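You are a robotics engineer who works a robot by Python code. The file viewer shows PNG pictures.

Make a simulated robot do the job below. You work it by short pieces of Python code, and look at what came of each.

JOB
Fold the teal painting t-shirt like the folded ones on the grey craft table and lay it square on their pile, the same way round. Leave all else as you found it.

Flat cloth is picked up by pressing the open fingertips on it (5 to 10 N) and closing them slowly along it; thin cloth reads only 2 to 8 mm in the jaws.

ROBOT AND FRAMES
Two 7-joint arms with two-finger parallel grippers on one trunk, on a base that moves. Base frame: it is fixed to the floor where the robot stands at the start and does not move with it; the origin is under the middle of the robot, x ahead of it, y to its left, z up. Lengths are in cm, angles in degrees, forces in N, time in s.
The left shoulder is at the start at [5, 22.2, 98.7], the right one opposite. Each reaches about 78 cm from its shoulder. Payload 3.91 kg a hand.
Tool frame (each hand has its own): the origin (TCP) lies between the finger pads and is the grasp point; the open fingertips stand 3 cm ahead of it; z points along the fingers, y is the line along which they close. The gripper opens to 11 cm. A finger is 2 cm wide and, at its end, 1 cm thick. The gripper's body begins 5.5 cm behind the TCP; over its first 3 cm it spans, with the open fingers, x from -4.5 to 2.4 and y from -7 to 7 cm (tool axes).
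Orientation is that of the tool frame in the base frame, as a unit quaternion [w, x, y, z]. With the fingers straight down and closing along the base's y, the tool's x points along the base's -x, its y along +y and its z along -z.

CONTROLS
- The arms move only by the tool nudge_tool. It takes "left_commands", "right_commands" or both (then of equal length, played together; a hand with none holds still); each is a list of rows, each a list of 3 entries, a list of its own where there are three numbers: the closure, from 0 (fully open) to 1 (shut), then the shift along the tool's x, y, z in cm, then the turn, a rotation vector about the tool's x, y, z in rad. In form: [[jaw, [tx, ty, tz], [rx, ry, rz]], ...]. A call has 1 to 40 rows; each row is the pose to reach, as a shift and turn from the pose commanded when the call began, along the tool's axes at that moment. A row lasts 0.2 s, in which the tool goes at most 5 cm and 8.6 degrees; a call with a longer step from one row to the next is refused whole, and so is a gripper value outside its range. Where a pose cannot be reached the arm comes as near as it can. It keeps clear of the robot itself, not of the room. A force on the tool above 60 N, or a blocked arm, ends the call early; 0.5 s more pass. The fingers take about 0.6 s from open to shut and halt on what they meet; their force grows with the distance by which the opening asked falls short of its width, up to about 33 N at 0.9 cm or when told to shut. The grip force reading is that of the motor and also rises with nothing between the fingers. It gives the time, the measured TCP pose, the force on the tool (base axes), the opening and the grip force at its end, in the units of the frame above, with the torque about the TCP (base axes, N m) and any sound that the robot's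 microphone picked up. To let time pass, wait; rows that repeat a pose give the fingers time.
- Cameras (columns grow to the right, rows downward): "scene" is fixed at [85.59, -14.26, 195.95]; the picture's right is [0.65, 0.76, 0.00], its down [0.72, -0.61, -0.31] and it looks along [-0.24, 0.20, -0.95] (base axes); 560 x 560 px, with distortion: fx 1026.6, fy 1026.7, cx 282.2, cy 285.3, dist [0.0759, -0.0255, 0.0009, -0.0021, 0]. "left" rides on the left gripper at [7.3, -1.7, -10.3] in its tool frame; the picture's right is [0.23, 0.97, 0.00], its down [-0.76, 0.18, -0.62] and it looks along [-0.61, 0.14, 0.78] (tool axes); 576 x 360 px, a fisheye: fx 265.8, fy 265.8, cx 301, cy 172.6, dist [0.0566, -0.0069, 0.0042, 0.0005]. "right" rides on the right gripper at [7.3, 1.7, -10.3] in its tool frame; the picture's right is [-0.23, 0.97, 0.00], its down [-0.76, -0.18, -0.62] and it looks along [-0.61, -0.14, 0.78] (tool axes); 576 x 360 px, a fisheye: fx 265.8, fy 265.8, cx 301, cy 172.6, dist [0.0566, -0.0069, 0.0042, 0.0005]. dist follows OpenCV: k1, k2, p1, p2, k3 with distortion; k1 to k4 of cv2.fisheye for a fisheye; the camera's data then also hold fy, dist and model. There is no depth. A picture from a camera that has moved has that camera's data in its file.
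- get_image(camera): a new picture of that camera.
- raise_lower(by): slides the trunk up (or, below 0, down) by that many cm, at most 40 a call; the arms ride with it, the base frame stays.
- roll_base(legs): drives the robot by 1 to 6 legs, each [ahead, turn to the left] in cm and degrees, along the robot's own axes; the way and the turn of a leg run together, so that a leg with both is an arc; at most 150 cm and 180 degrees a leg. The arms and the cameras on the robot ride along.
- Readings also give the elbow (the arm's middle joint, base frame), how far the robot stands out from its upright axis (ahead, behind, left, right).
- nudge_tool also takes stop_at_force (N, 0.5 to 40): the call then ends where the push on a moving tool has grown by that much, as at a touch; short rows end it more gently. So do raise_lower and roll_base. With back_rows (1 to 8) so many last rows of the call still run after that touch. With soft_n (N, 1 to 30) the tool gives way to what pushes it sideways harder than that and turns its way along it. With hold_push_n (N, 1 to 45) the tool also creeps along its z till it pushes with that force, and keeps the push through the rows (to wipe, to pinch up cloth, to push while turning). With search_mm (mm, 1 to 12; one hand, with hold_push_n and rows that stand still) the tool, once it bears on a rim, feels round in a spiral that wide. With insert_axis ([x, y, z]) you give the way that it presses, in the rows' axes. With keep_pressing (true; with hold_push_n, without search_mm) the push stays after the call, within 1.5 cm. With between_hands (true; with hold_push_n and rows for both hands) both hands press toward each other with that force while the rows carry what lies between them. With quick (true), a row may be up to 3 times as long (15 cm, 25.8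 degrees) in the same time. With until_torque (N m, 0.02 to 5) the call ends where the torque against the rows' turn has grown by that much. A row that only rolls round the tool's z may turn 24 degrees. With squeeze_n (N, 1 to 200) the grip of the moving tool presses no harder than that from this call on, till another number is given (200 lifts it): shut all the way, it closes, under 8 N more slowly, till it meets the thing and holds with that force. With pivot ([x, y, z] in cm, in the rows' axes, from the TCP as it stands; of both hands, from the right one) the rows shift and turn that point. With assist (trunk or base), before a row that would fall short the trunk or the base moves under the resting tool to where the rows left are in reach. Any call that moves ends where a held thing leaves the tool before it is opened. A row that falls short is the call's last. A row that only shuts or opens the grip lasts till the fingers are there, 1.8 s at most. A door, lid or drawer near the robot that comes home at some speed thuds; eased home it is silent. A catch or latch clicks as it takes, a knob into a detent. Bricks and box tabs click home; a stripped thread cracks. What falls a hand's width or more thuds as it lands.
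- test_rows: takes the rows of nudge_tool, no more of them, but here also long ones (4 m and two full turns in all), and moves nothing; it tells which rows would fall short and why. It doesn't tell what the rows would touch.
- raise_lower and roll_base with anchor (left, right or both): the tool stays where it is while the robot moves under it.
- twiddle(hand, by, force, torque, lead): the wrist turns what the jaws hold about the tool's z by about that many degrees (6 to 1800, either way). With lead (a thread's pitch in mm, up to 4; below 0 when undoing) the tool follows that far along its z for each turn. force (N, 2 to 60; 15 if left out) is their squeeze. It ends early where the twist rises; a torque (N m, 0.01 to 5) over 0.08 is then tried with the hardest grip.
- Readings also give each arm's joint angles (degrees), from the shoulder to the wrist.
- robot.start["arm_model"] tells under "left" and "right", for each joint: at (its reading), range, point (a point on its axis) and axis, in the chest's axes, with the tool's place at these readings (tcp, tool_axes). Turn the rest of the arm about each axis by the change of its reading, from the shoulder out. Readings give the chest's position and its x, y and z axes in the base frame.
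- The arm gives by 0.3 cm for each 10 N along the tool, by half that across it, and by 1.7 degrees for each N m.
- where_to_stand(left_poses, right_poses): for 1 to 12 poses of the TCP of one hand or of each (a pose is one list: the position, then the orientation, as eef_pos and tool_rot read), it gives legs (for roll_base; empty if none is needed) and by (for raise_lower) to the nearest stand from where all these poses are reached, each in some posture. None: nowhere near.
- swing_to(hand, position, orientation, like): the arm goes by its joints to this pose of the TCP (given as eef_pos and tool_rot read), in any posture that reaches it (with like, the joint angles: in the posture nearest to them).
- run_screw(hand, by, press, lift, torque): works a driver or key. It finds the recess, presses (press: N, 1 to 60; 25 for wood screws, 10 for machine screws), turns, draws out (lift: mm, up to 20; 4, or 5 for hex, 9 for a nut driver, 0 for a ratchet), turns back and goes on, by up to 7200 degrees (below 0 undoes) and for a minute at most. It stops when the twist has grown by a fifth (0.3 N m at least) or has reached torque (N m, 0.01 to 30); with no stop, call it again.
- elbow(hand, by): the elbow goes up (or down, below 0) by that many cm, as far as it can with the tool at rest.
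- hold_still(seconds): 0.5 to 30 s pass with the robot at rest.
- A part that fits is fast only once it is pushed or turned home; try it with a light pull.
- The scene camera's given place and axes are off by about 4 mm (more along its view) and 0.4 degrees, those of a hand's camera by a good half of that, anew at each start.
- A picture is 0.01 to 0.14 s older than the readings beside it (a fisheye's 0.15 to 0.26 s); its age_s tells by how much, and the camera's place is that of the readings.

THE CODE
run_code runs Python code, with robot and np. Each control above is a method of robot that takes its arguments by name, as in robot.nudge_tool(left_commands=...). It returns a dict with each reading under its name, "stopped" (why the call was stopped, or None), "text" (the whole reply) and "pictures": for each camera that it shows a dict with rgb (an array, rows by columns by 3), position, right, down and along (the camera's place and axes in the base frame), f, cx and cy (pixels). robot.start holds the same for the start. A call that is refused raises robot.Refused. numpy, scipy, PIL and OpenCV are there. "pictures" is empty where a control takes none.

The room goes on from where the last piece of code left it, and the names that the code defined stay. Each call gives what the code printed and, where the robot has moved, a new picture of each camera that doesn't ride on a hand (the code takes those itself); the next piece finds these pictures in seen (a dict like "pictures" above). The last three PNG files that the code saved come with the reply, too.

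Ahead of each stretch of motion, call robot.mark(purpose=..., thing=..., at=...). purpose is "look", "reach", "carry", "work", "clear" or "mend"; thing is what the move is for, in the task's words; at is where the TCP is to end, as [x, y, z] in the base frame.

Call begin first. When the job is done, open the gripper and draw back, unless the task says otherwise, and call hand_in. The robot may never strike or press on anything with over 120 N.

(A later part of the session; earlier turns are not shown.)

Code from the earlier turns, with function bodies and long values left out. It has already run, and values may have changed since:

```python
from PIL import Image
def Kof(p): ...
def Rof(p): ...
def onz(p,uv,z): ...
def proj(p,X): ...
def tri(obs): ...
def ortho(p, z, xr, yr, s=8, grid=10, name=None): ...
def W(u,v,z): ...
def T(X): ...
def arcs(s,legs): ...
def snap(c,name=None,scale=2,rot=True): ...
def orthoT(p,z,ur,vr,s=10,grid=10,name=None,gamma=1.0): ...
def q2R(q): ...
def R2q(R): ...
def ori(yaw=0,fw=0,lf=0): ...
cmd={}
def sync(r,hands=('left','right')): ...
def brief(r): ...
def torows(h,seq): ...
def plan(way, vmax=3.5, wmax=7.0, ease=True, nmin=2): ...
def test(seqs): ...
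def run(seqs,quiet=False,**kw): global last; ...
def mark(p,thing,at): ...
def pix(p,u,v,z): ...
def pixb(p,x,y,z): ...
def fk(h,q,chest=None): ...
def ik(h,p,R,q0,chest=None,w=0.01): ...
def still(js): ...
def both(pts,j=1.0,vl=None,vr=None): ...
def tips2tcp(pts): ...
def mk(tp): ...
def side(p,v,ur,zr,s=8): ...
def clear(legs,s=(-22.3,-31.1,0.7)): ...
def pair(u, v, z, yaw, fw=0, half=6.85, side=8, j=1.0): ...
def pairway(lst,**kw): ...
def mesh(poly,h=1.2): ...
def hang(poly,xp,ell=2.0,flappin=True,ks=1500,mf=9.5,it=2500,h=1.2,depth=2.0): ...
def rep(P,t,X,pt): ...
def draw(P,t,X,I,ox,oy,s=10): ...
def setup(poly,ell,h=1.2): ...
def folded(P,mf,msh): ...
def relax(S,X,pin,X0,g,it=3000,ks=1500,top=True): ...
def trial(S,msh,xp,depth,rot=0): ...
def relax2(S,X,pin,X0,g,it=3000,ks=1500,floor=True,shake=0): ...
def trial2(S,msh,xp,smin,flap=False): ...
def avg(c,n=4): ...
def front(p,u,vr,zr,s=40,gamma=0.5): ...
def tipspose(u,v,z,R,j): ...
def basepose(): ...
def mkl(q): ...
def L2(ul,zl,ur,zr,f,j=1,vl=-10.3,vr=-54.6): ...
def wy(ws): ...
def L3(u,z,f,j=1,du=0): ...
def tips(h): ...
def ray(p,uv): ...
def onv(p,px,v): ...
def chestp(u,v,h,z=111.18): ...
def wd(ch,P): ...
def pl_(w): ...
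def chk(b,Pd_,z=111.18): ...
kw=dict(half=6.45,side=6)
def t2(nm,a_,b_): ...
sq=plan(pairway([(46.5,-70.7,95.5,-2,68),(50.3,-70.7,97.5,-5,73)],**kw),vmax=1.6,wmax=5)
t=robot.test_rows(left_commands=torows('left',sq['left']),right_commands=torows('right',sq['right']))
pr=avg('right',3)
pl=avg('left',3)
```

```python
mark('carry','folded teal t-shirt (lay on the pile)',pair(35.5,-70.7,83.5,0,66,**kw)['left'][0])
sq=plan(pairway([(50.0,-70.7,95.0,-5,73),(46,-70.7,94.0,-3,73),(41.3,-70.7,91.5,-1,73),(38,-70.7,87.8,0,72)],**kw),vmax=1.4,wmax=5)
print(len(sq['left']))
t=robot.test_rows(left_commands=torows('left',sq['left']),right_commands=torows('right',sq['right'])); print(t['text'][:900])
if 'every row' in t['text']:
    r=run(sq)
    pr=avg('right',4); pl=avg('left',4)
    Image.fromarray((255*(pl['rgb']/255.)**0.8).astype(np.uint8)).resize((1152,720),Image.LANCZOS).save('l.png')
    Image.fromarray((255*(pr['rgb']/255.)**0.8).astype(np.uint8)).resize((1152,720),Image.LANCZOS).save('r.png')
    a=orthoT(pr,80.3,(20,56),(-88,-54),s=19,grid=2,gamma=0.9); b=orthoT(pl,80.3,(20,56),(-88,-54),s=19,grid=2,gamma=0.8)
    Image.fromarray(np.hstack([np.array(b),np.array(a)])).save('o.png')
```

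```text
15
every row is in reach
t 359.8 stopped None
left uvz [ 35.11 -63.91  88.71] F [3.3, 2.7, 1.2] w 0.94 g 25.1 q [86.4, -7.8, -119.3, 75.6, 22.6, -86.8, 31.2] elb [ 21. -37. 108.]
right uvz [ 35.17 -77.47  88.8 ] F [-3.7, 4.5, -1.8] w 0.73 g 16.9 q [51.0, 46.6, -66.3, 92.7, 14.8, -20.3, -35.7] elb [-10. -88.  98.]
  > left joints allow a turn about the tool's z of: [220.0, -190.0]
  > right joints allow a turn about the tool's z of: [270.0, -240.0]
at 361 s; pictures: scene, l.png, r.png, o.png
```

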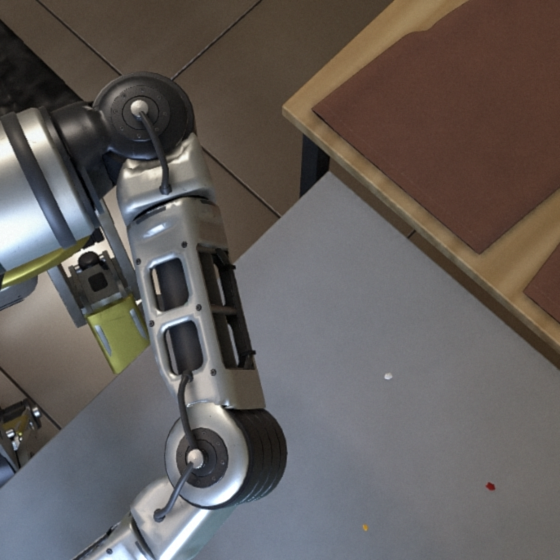

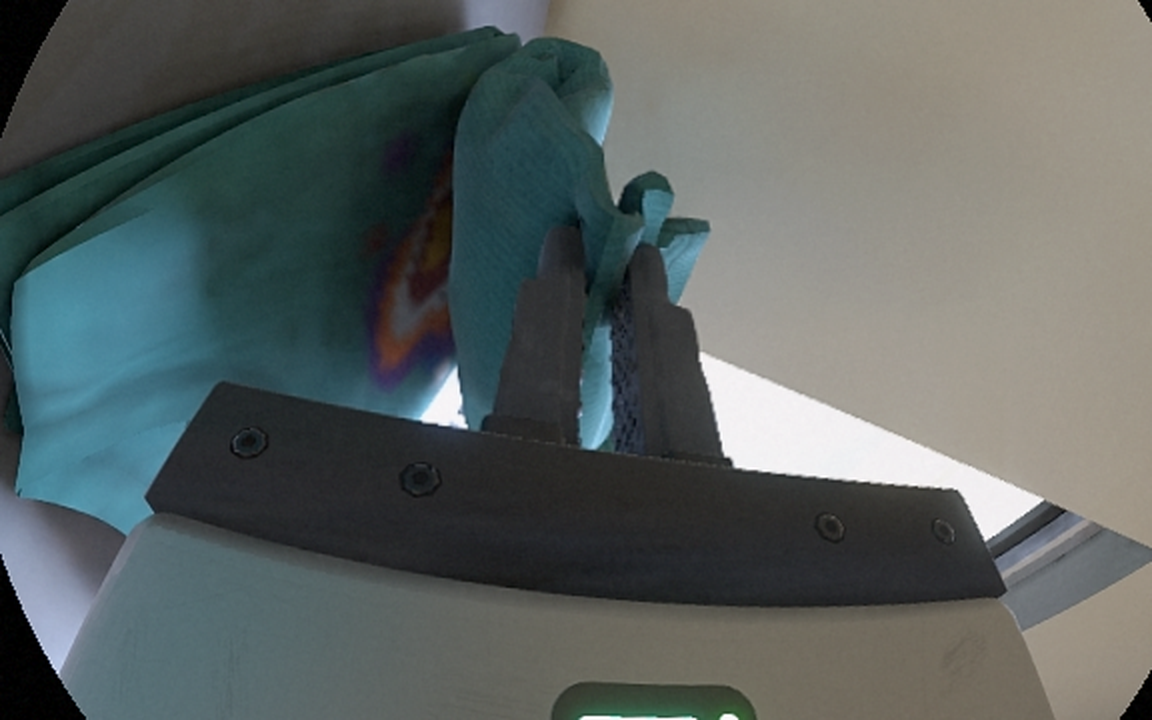

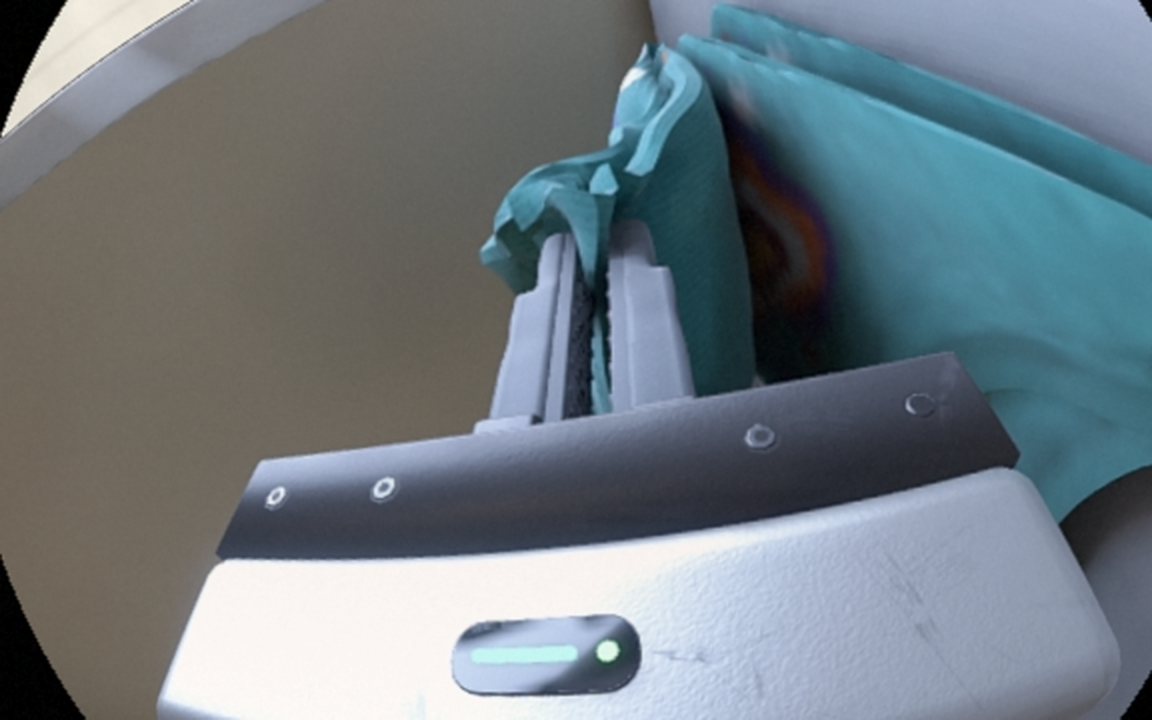

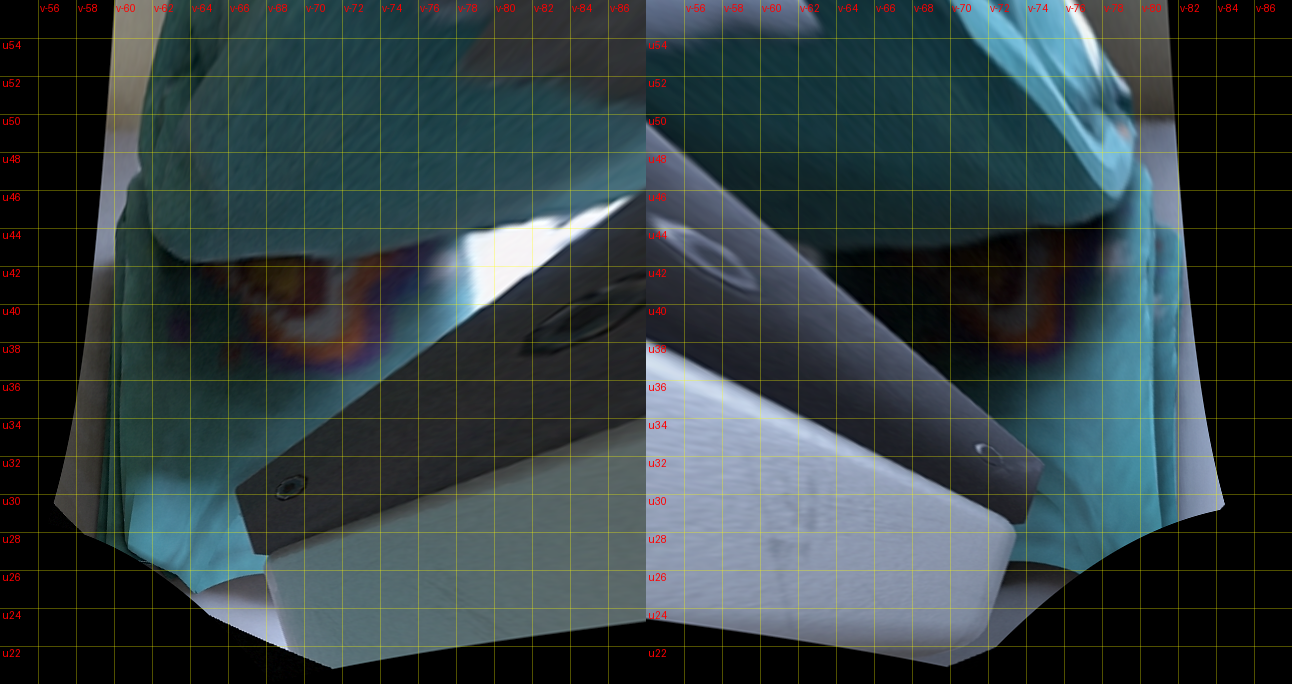

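```python
print(T(pr['position']).round(1),T(pl['position']).round(1))
for nm,p,px,vs in [('R top corner',pr,(645,45),(-79,-79.5,-80)),('R low corner',pr,(664,45),(-79,-79.5,-80)),('R white',pr,(632,77),(-79,-79.5,-80)),('pile R corner',pr,(683,37),(-80,-80.3)),
                   ('L corner',pl,(545,38),(-61.5,-62,-62.5)),('L top',pl,(603,55),(-61.5,-62,-62.5)),('pile L corner',pl,(515,35),(-61,-61.4))]:
    print(nm,[onv(p,(px[0]/2,px[1]/2),v).tolist() for v in vs])
Image.fromarray((255*(pl['rgb']/255.)**0.6).astype(np.uint8)).crop((200,0,380,130)).resize((1260,910),Image.LANCZOS).save('l.png')
Image.fromarray((255*(pr['rgb']/255.)**0.8).astype(np.uint8)).crop((230,0,410,130)).resize((1260,910),Image.LANCZOS).save('r.png')
```

```text
[ 25.6 -85.8  90.1] [ 25.6 -55.4  90.1]
R top corner [[52.6, -79.0, 79.8], [50.6, -79.5, 80.5], [48.6, -80.0, 81.3]]
R low corner [[51.5, -79.0, 79.2], [49.6, -79.5, 80.0], [47.7, -80.0, 80.8]]
R white [[47.7, -79.0, 82.5], [46.1, -79.5, 83.1], [44.5, -80.0, 83.6]]
pile R corner [[48.2, -80.0, 79.6], [47.0, -80.3, 80.1]]
L corner [[49.7, -61.5, 80.2], [51.7, -62.0, 79.4], [53.7, -62.5, 78.6]]
L top [[49.7, -61.5, 83.2], [51.7, -62.0, 82.6], [53.6, -62.5, 82.0]]
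pile L corner [[46.9, -61.0, 80.0], [48.5, -61.4, 79.3]]
at 361 s; pictures: l.png, r.png
```

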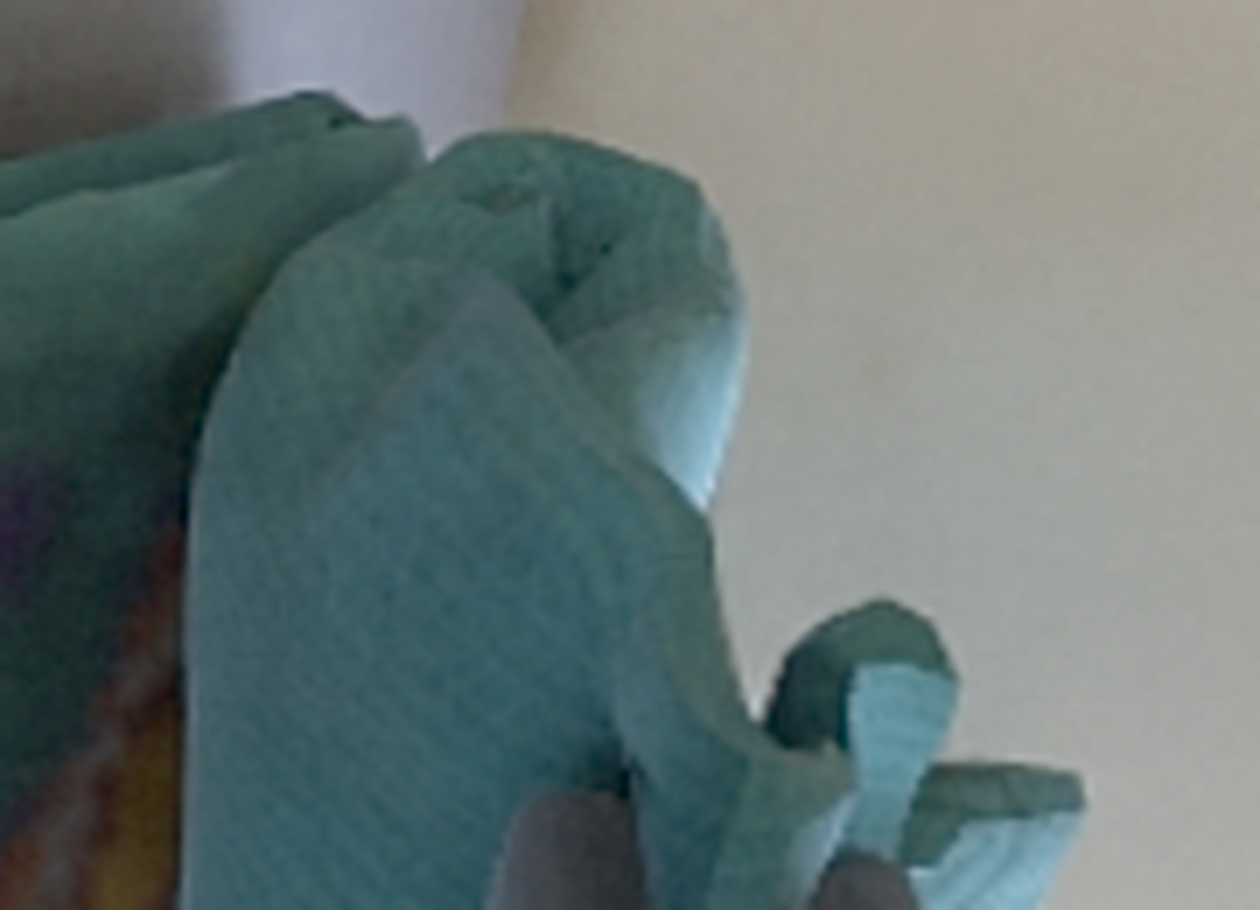

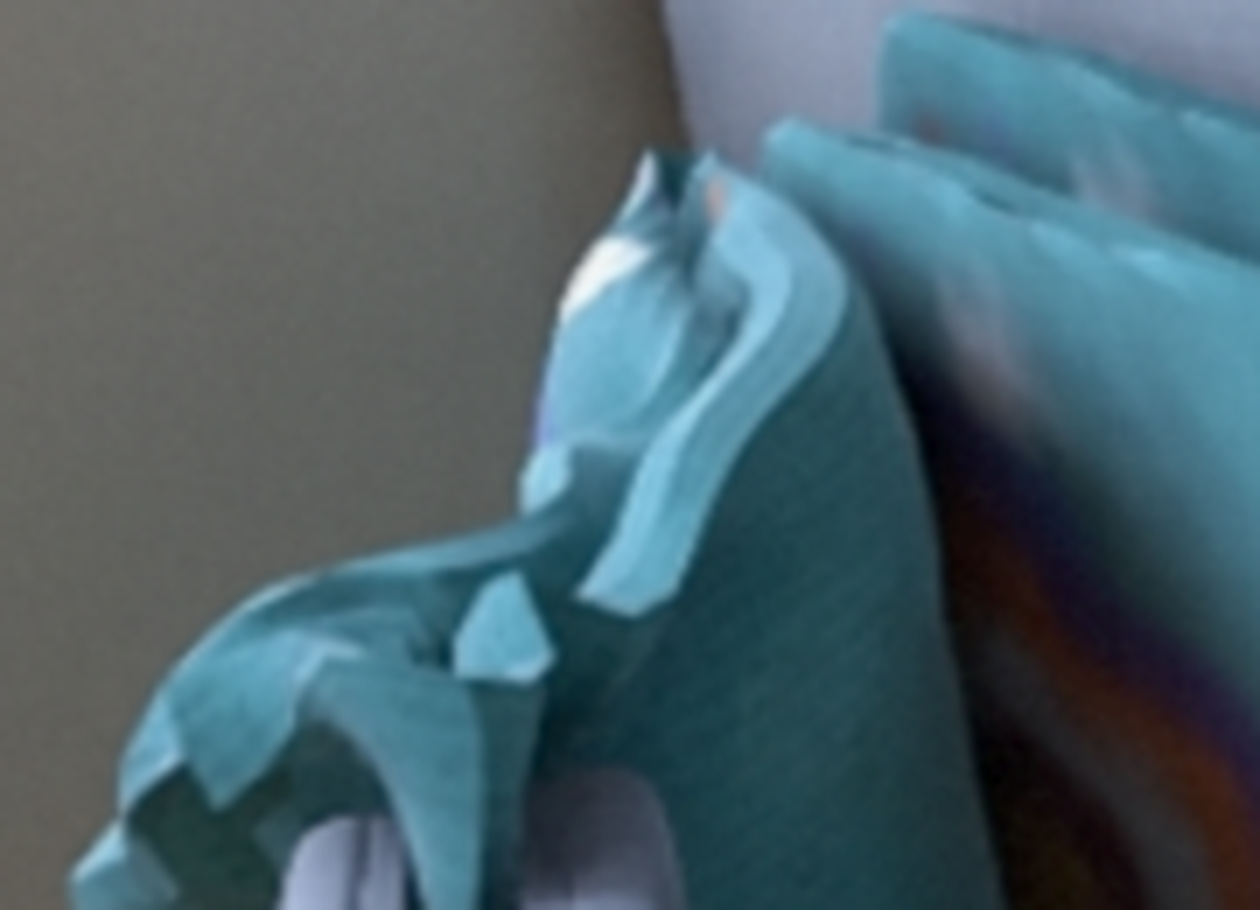

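```python
sq=plan(pairway([(36.2,-70.7,85.4,0,69),(34.7,-70.7,83.4,0,65)],**kw),vmax=1.1,wmax=4)
t=robot.test_rows(left_commands=torows('left',sq['left']),right_commands=torows('right',sq['right'])); print(t['text'][:900])
if 'every row' in t['text']:
    r=run(sq)
    pr=avg('right',3); pl=avg('left',3)
    Image.fromarray((255*(pl['rgb']/255.)**0.8).astype(np.uint8)).resize((1152,720),Image.LANCZOS).save('l.png')
    Image.fromarray((255*(pr['rgb']/255.)**0.8).astype(np.uint8)).resize((1152,720),Image.LANCZOS).save('r.png')
```

```text
every row is in reach
t 365.8 stopped None
left uvz [ 32.02 -63.92  84.67] F [1.4, 2.9, 0.4] w 0.94 g 25.4 q [81.8, -8.4, -117.8, 76.4, 24.3, -87.0, 32.0] elb [ 20. -37. 106.]
right uvz [ 32.02 -77.54  84.71] F [-3.5, 3.1, -2.8] w 0.73 g 16.7 q [50.1, 50.3, -70.8, 95.6, 19.0, -21.9, -36.6] elb [-12. -89.  98.]
  > left joints allow a turn about the tool's z of: [220.0, -190.0]
  > right joints allow a turn about the tool's z of: [260.0, -230.0]
at 367 s; pictures: scene, l.png, r.png
```

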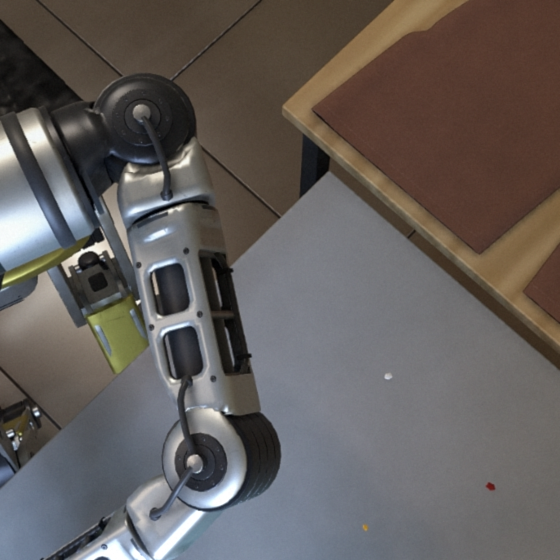

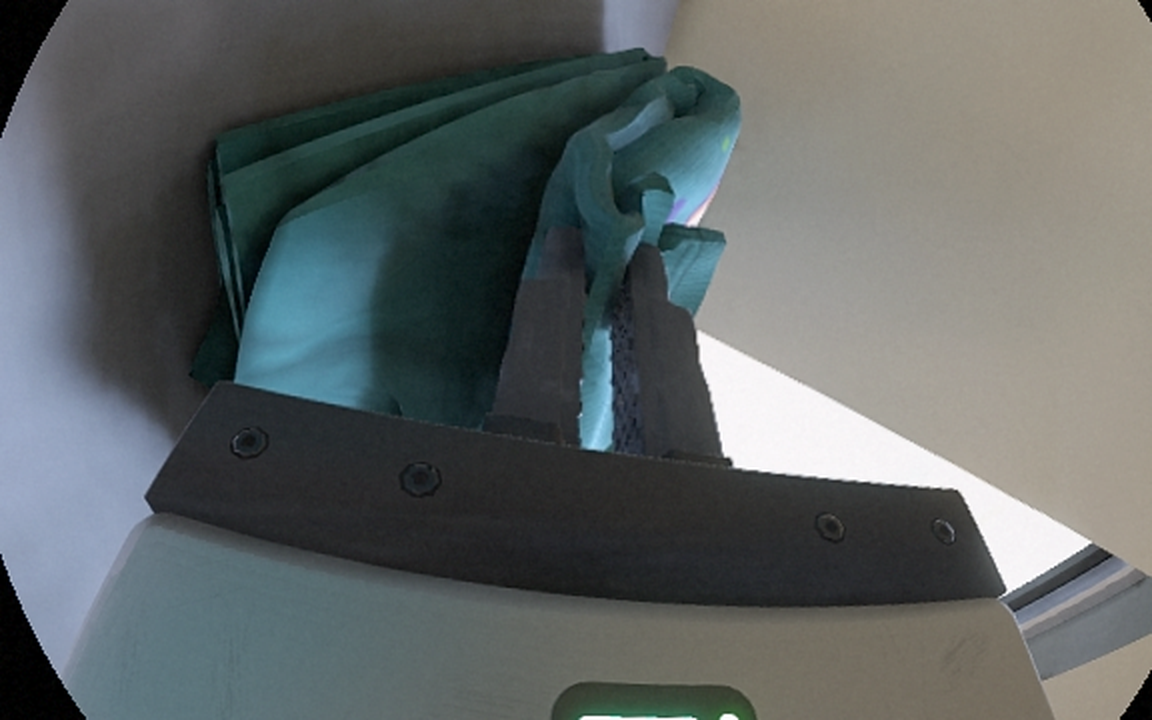

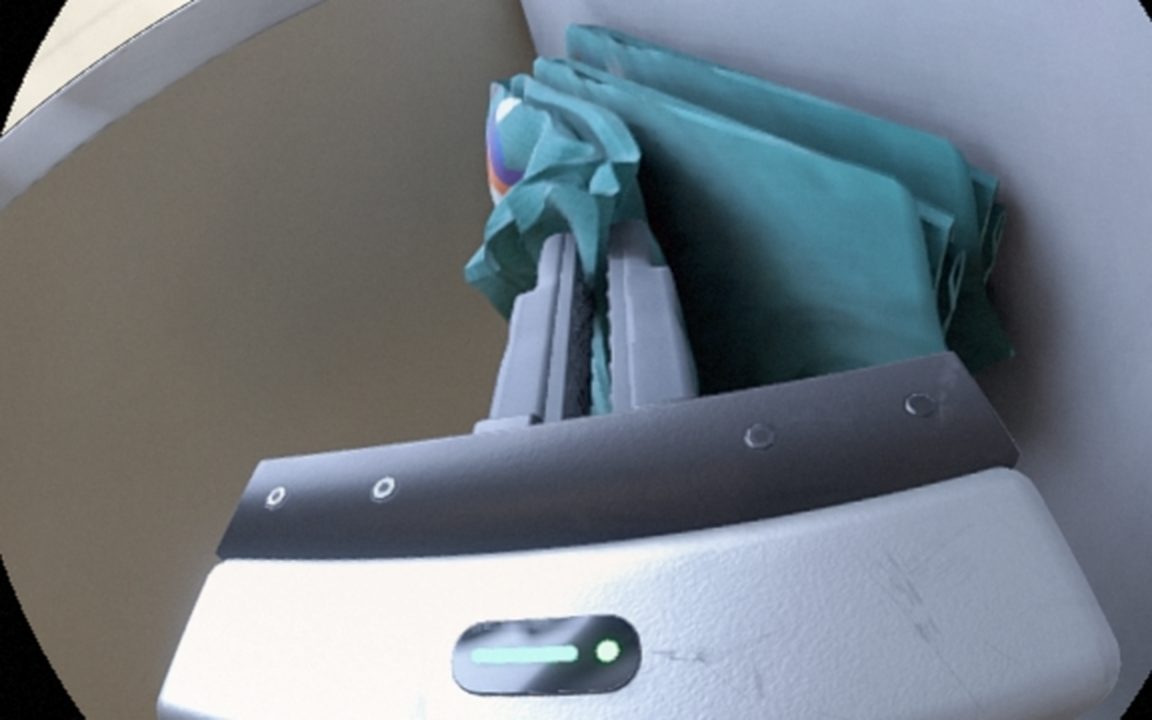

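```python
mark('clear','folded teal t-shirt',pair(25,-70.7,85,0,58,**kw)['left'][0])
seq={}
for h in ('left','right'):
    p,R=cmd[h]; y=R.apply([0,1,0]); y=y*np.sign(y[2]); zt=R.apply([0,0,1])
    seq[h]=[(p+y*(w-0.85)/2,R,1-w/11) for w in (1.9,3.1,4.3,5.5,6.5,6.5)]
r=run(seq); sync(r)
print(tips('left'),tips('right'))
pr=avg('right',3); pl=avg('left',3)
Image.fromarray((255*(pl['rgb']/255.)**0.8).astype(np.uint8)).resize((1152,720),Image.LANCZOS).save('l.png')
Image.fromarray((255*(pr['rgb']/255.)**0.8).astype(np.uint8)).resize((1152,720),Image.LANCZOS).save('r.png')
```

```text
t 368.7 stopped None
left uvz [ 33.14 -63.95  87.21] F [0.3, 1.6, 0.5] w 6.53 g 0.7 q [84.6, -6.7, -115.5, 77.9, 25.7, -86.8, 29.4] elb [ 21. -36. 108.]
right uvz [ 33.16 -77.52  87.3 ] F [-3.9, 4.6, -4.6] w 6.54 g 0.0 q [55.6, 50.3, -73.3, 95.9, 24.5, -23.7, -38.7] elb [-11. -90. 100.]
  > left joints allow a turn about the tool's z of: [220.0, -200.0]
  > right joints allow a turn about the tool's z of: [280.0, -230.0]
[ 35.85 -64.27  85.96] [ 35.87 -77.2   86.04]
at 369 s; pictures: scene, l.png, r.png
```

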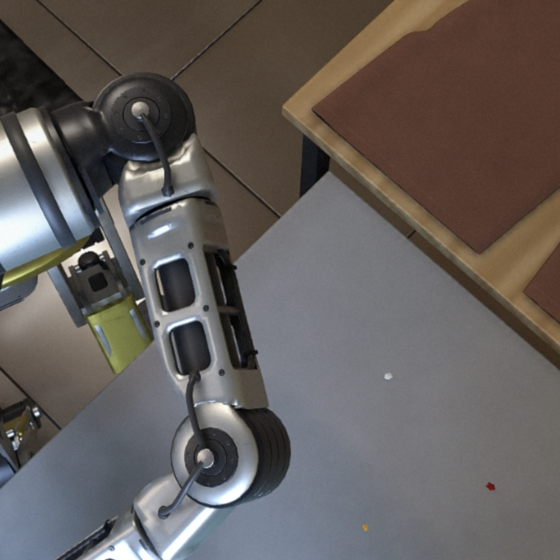

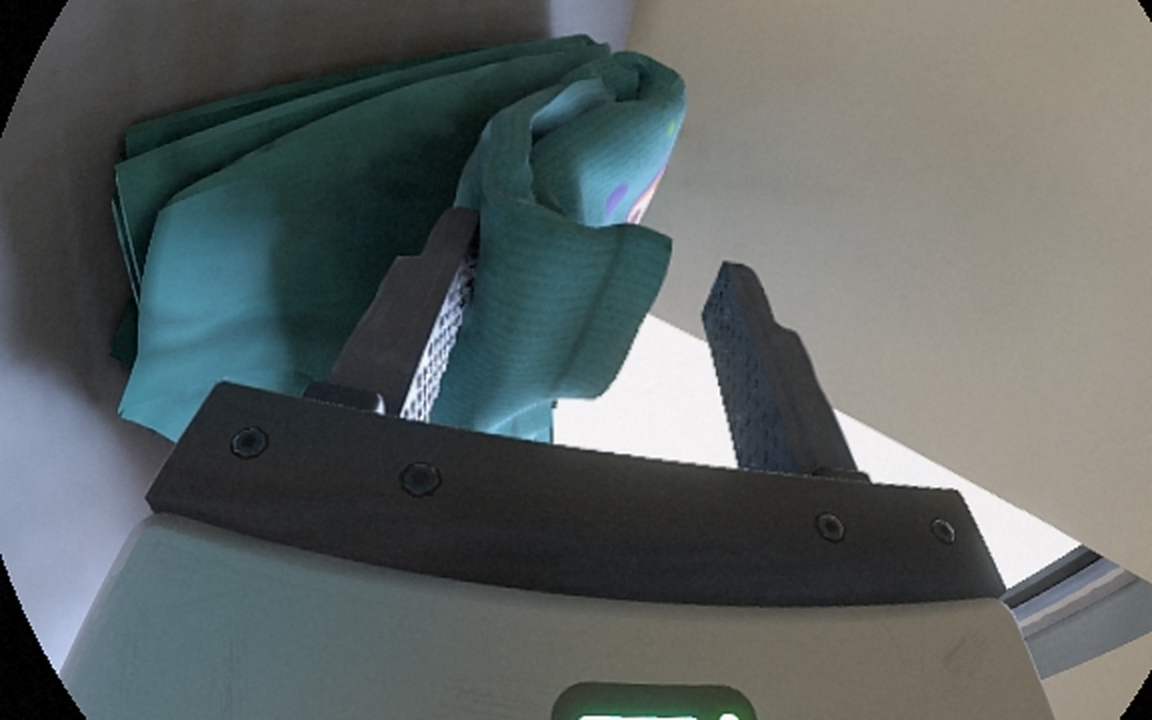

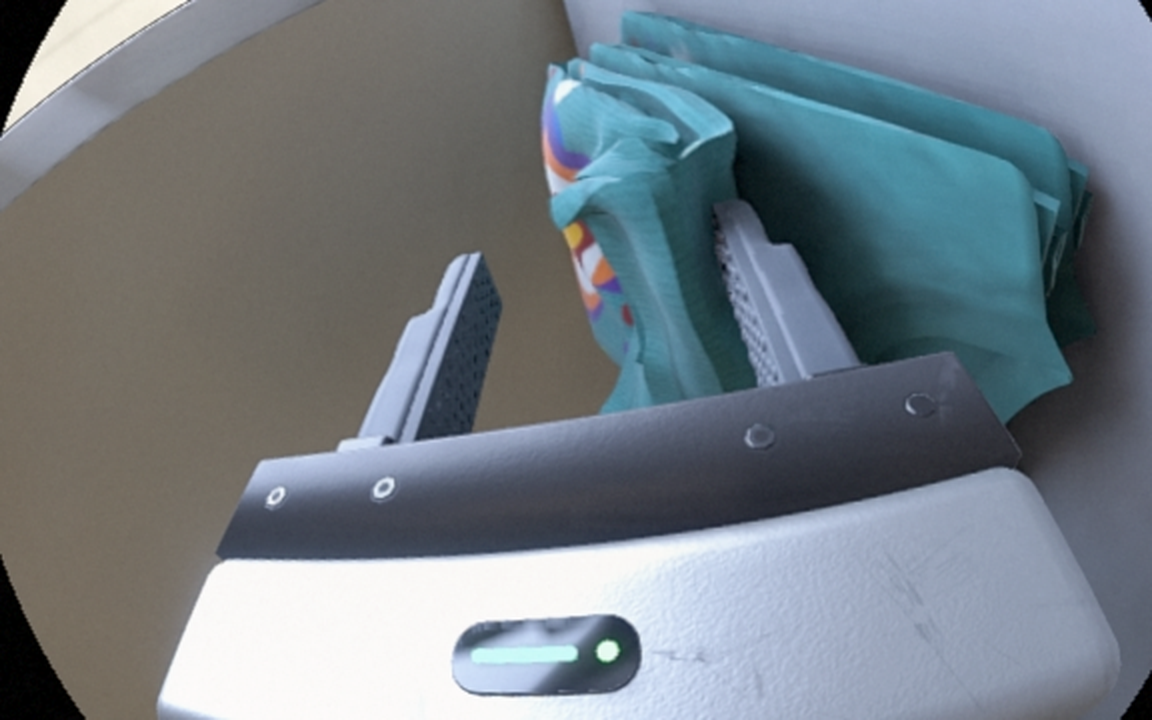

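```python
J=1-6.5/11
sq=plan(pairway([(31,-70.7,85.9,0,65),(26.5,-70.7,86.2,0,60),(25.5,-70.7,90.5,0,48),(31,-70.7,95,0,28)],j=J,**kw),vmax=2.0,wmax=6)
t=robot.test_rows(left_commands=torows('left',sq['left']),right_commands=torows('right',sq['right'])); print(t['text'][:900])
def look(z=81.5,g=0.85):
    global pl,pr
    pr=avg('right',4); pl=avg('left',4)
    Image.fromarray((255*(pl['rgb']/255.)**g).astype(np.uint8)).resize((1152,720),Image.LANCZOS).save('l.png')
    Image.fromarray((255*(pr['rgb']/255.)**g).astype(np.uint8)).resize((1152,720),Image.LANCZOS).save('r.png')
    a=orthoT(pr,z,(20,56),(-88,-54),s=19,grid=2,gamma=g); b=orthoT(pl,z,(20,56),(-88,-54),s=19,grid=2,gamma=g)
    Image.fromarray(np.hstack([np.array(b),np.array(a)])).save('o.png')
if 'every row' in t['text']:
    r=run(sq); look()
```

```text
every row is in reach
t 372.6 stopped None
left uvz [ 29.66 -63.92  97.66] F [-1.2, 2.5, 1.1] w 6.53 g 0.0 q [90.7, 0.5, -84.7, 78.7, 61.3, -92.2, 4.3] elb [ 23. -33. 112.]
right uvz [ 29.66 -77.35  97.62] F [-2.0, 2.4, -1.1] w 6.53 g 0.0 q [83.4, 46.0, -74.8, 92.2, 79.3, -72.7, -65.9] elb [ -6. -90. 109.]
  > left joints allow a turn about the tool's z of: [180.0, -200.0]
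  > right joints allow a turn about the tool's z of: [240.0, -100.0]
at 373 s; pictures: scene, l.png, r.png, o.png
```

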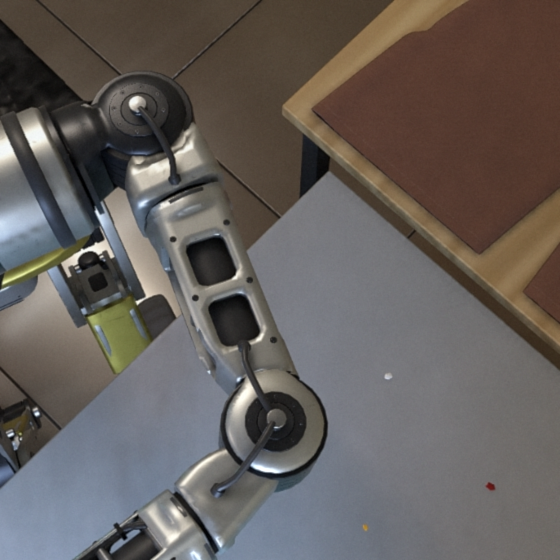

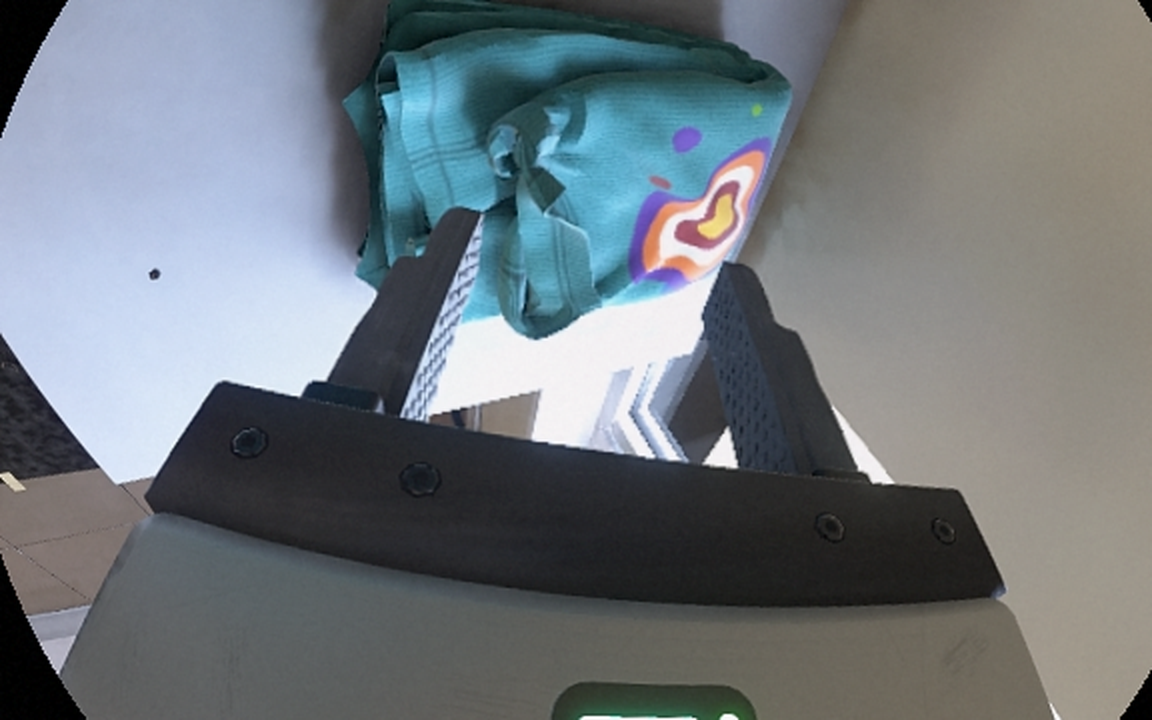

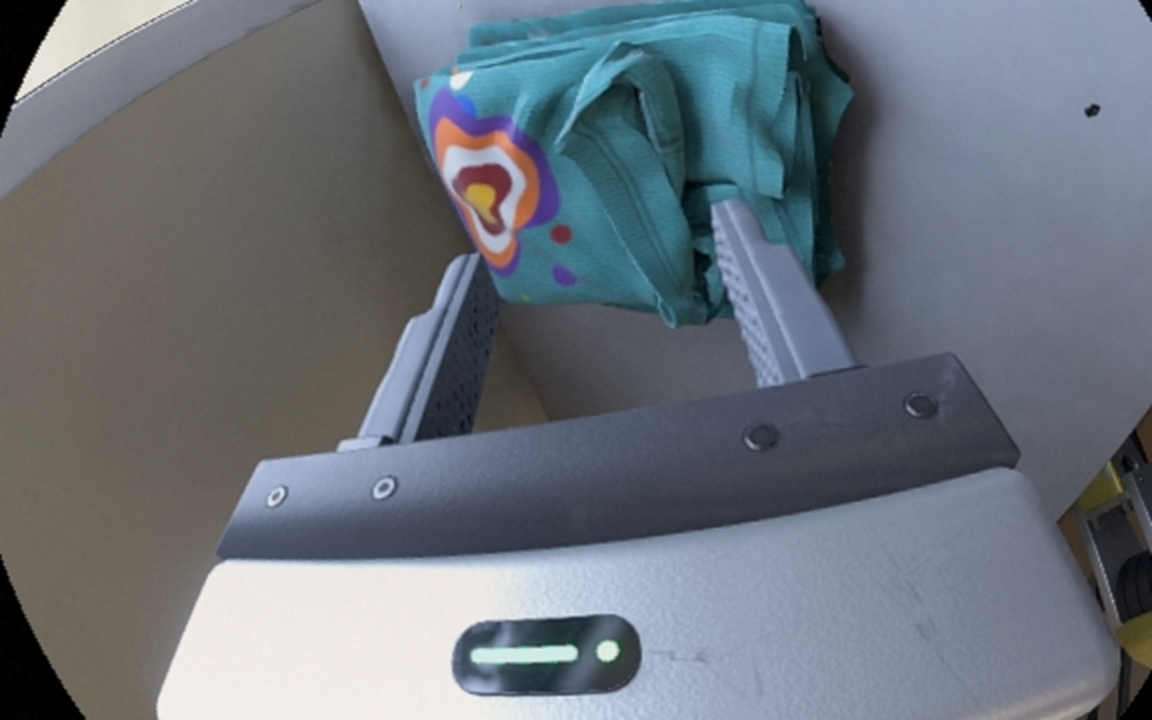

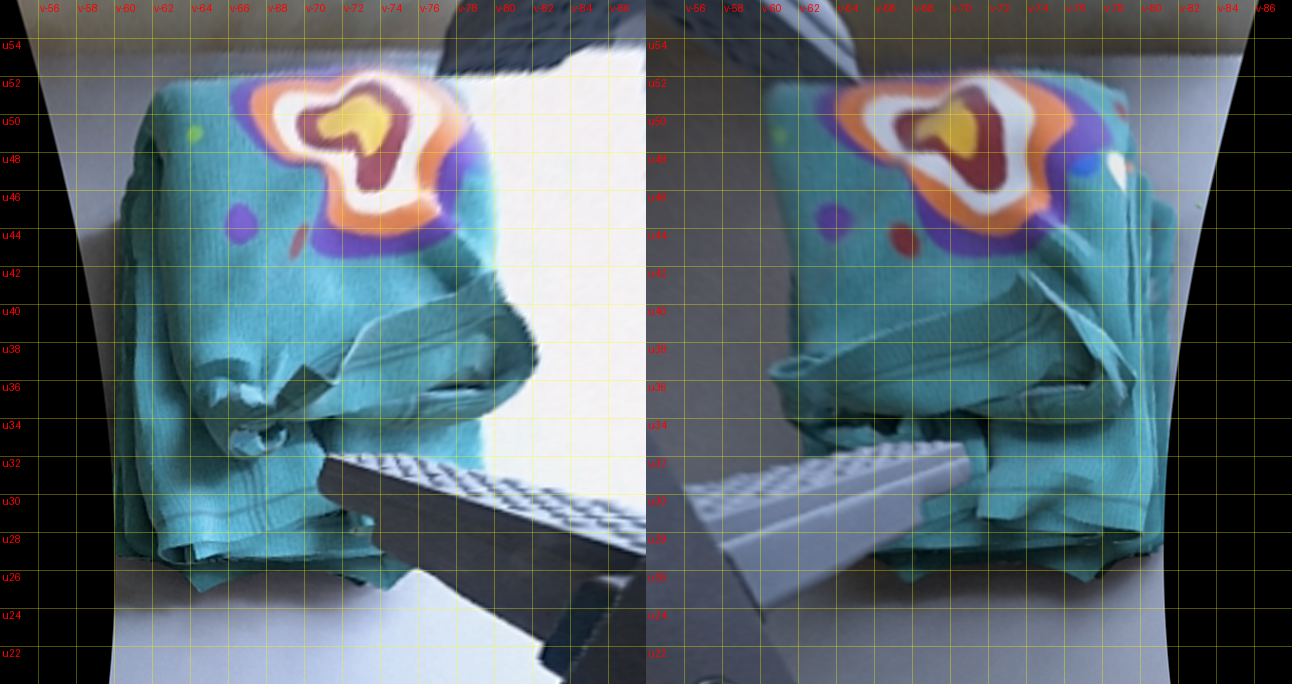

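```python
t2('purple',(687,139),(563,275)); t2('red',(659,181),(561,233)); t2('green',(756,110),(526,298)); t2('yellow',(721,222),(479,196))
t2('right collar tip',(602,303),(556,148)); t2('left collar tip',(545,212),(657,305)); t2('right shoulder',(538,338),(625,44))
Image.fromarray((255*(pl['rgb']/255.)**1.0).astype(np.uint8)).crop((170,0,400,180)).resize((1380,1080),Image.LANCZOS).save('l.png')
Image.fromarray((255*(pr['rgb']/255.)**0.9).astype(np.uint8)).crop((200,0,430,180)).resize((1380,1080),Image.LANCZOS).save('r.png')
```

```text
purple [ 42.6 -65.7  83.5] [0.01, 0.01]
red [ 42.  -68.8  83. ] [0.0, 0.0]
green [ 46.4 -63.4  83.9] [0.08, 0.08]
yellow [ 47.5 -71.5  83.5] [0.24, 0.24]
right collar tip [ 38.8 -75.8  85.3] [0.05, 0.05]
left collar tip [ 33.6 -68.   87. ] [0.45, 0.45]
right shoulder [ 35.6 -80.   83.3] [0.52, 0.52]
at 373 s; pictures: l.png, r.png
```

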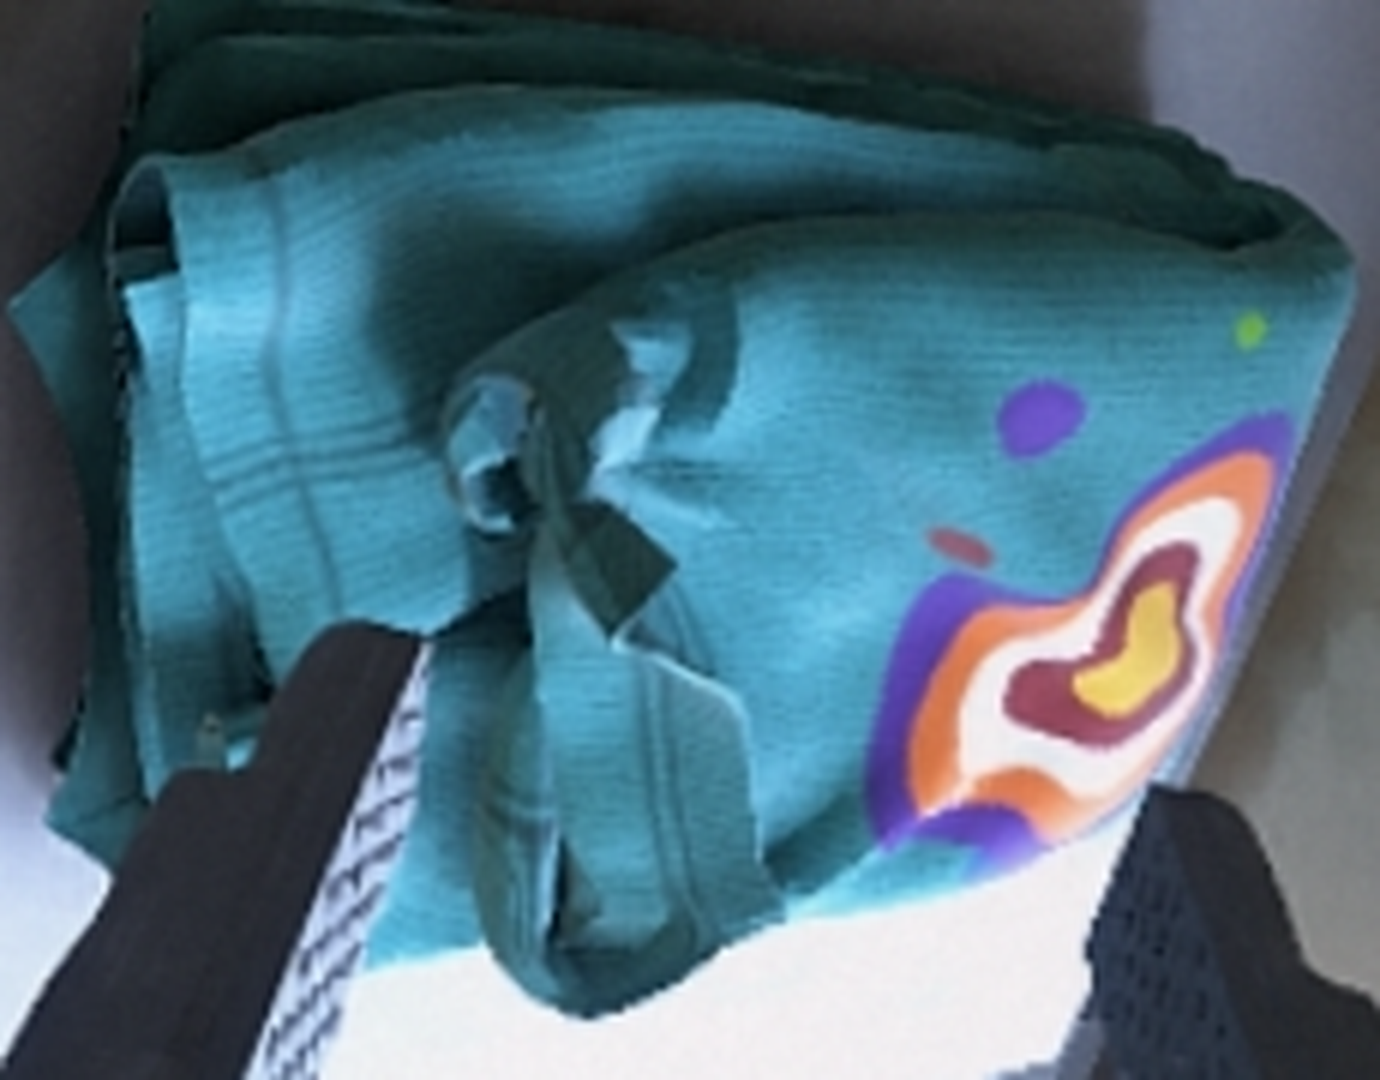

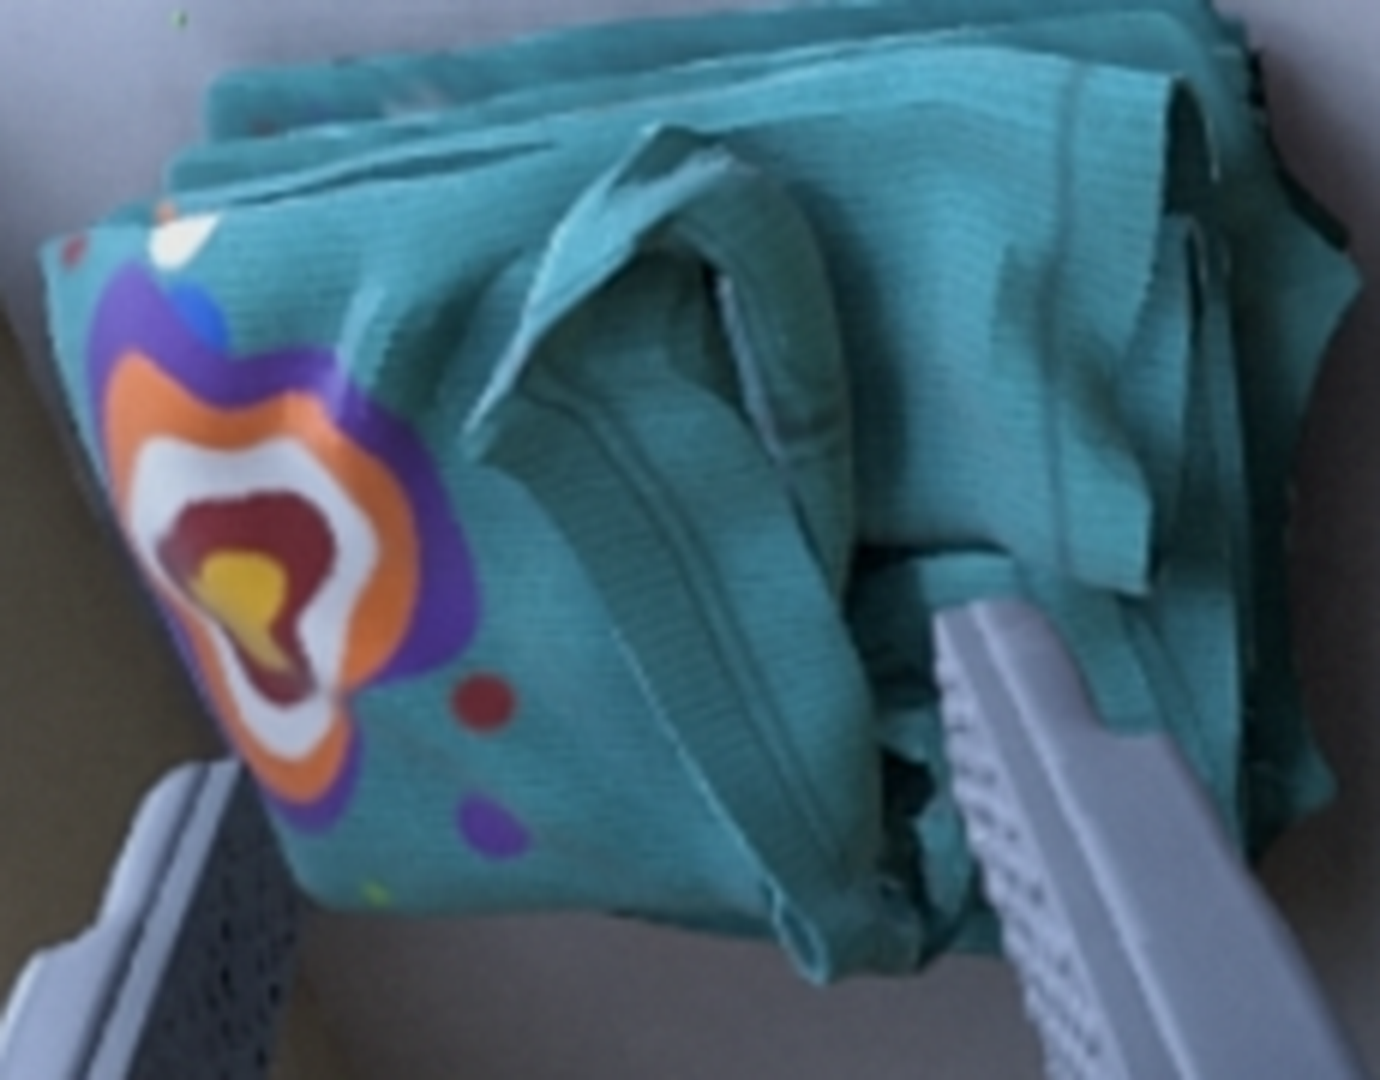

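```python
J=0.9; k2=dict(half=5.1,side=13,j=J)
mark('work','collar of the teal t-shirt (stroke flat)',pair(32,-71.4,82,0,18,**k2)['left'][0])
w=[pair(38,-71.2,91.5,0,28,half=5.7,side=10,j=0.75),pair(42,-71.4,86.5,0,28,**k2),pair(41.2,-71.4,83.1,0,26,**k2),pair(36.5,-71.4,82.6,0,18,**k2),pair(32.5,-71.4,82.3,0,14,**k2)]
sq=plan({h:[p[h] for p in w] for h in ('left','right')},vmax=1.8,wmax=5)
print(len(sq['left']))
t=robot.test_rows(left_commands=torows('left',sq['left']),right_commands=torows('right',sq['right'])); print(t['text'][:900])
if 'every row' in t['text']:
    r=run(sq); print(tips('left'),tips('right')); look()
```

```text
17
every row is in reach
t 376.4 stopped None
left uvz [ 31.77 -65.63  85.19] F [3.5, 2.7, -0.7] w 1.12 g 0.1 q [76.0, 0.3, -84.3, 64.4, 62.5, -74.5, -6.5] elb [ 22. -33. 104.]
right uvz [ 31.83 -77.1   85.09] F [4.3, 4.1, -0.1] w 1.05 g 0.0 q [74.1, 34.0, -77.9, 68.1, 86.1, -71.5, -80.0] elb [ -1. -86. 105.]
  > left joints allow a turn about the tool's z of: [170.0, -200.0]
  > right joints allow a turn about the tool's z of: [250.0, -90.0]
[ 32.47 -66.3   82.35] [ 32.55 -76.45  82.25]
at 378 s; pictures: scene, l.png, r.png, o.png
```

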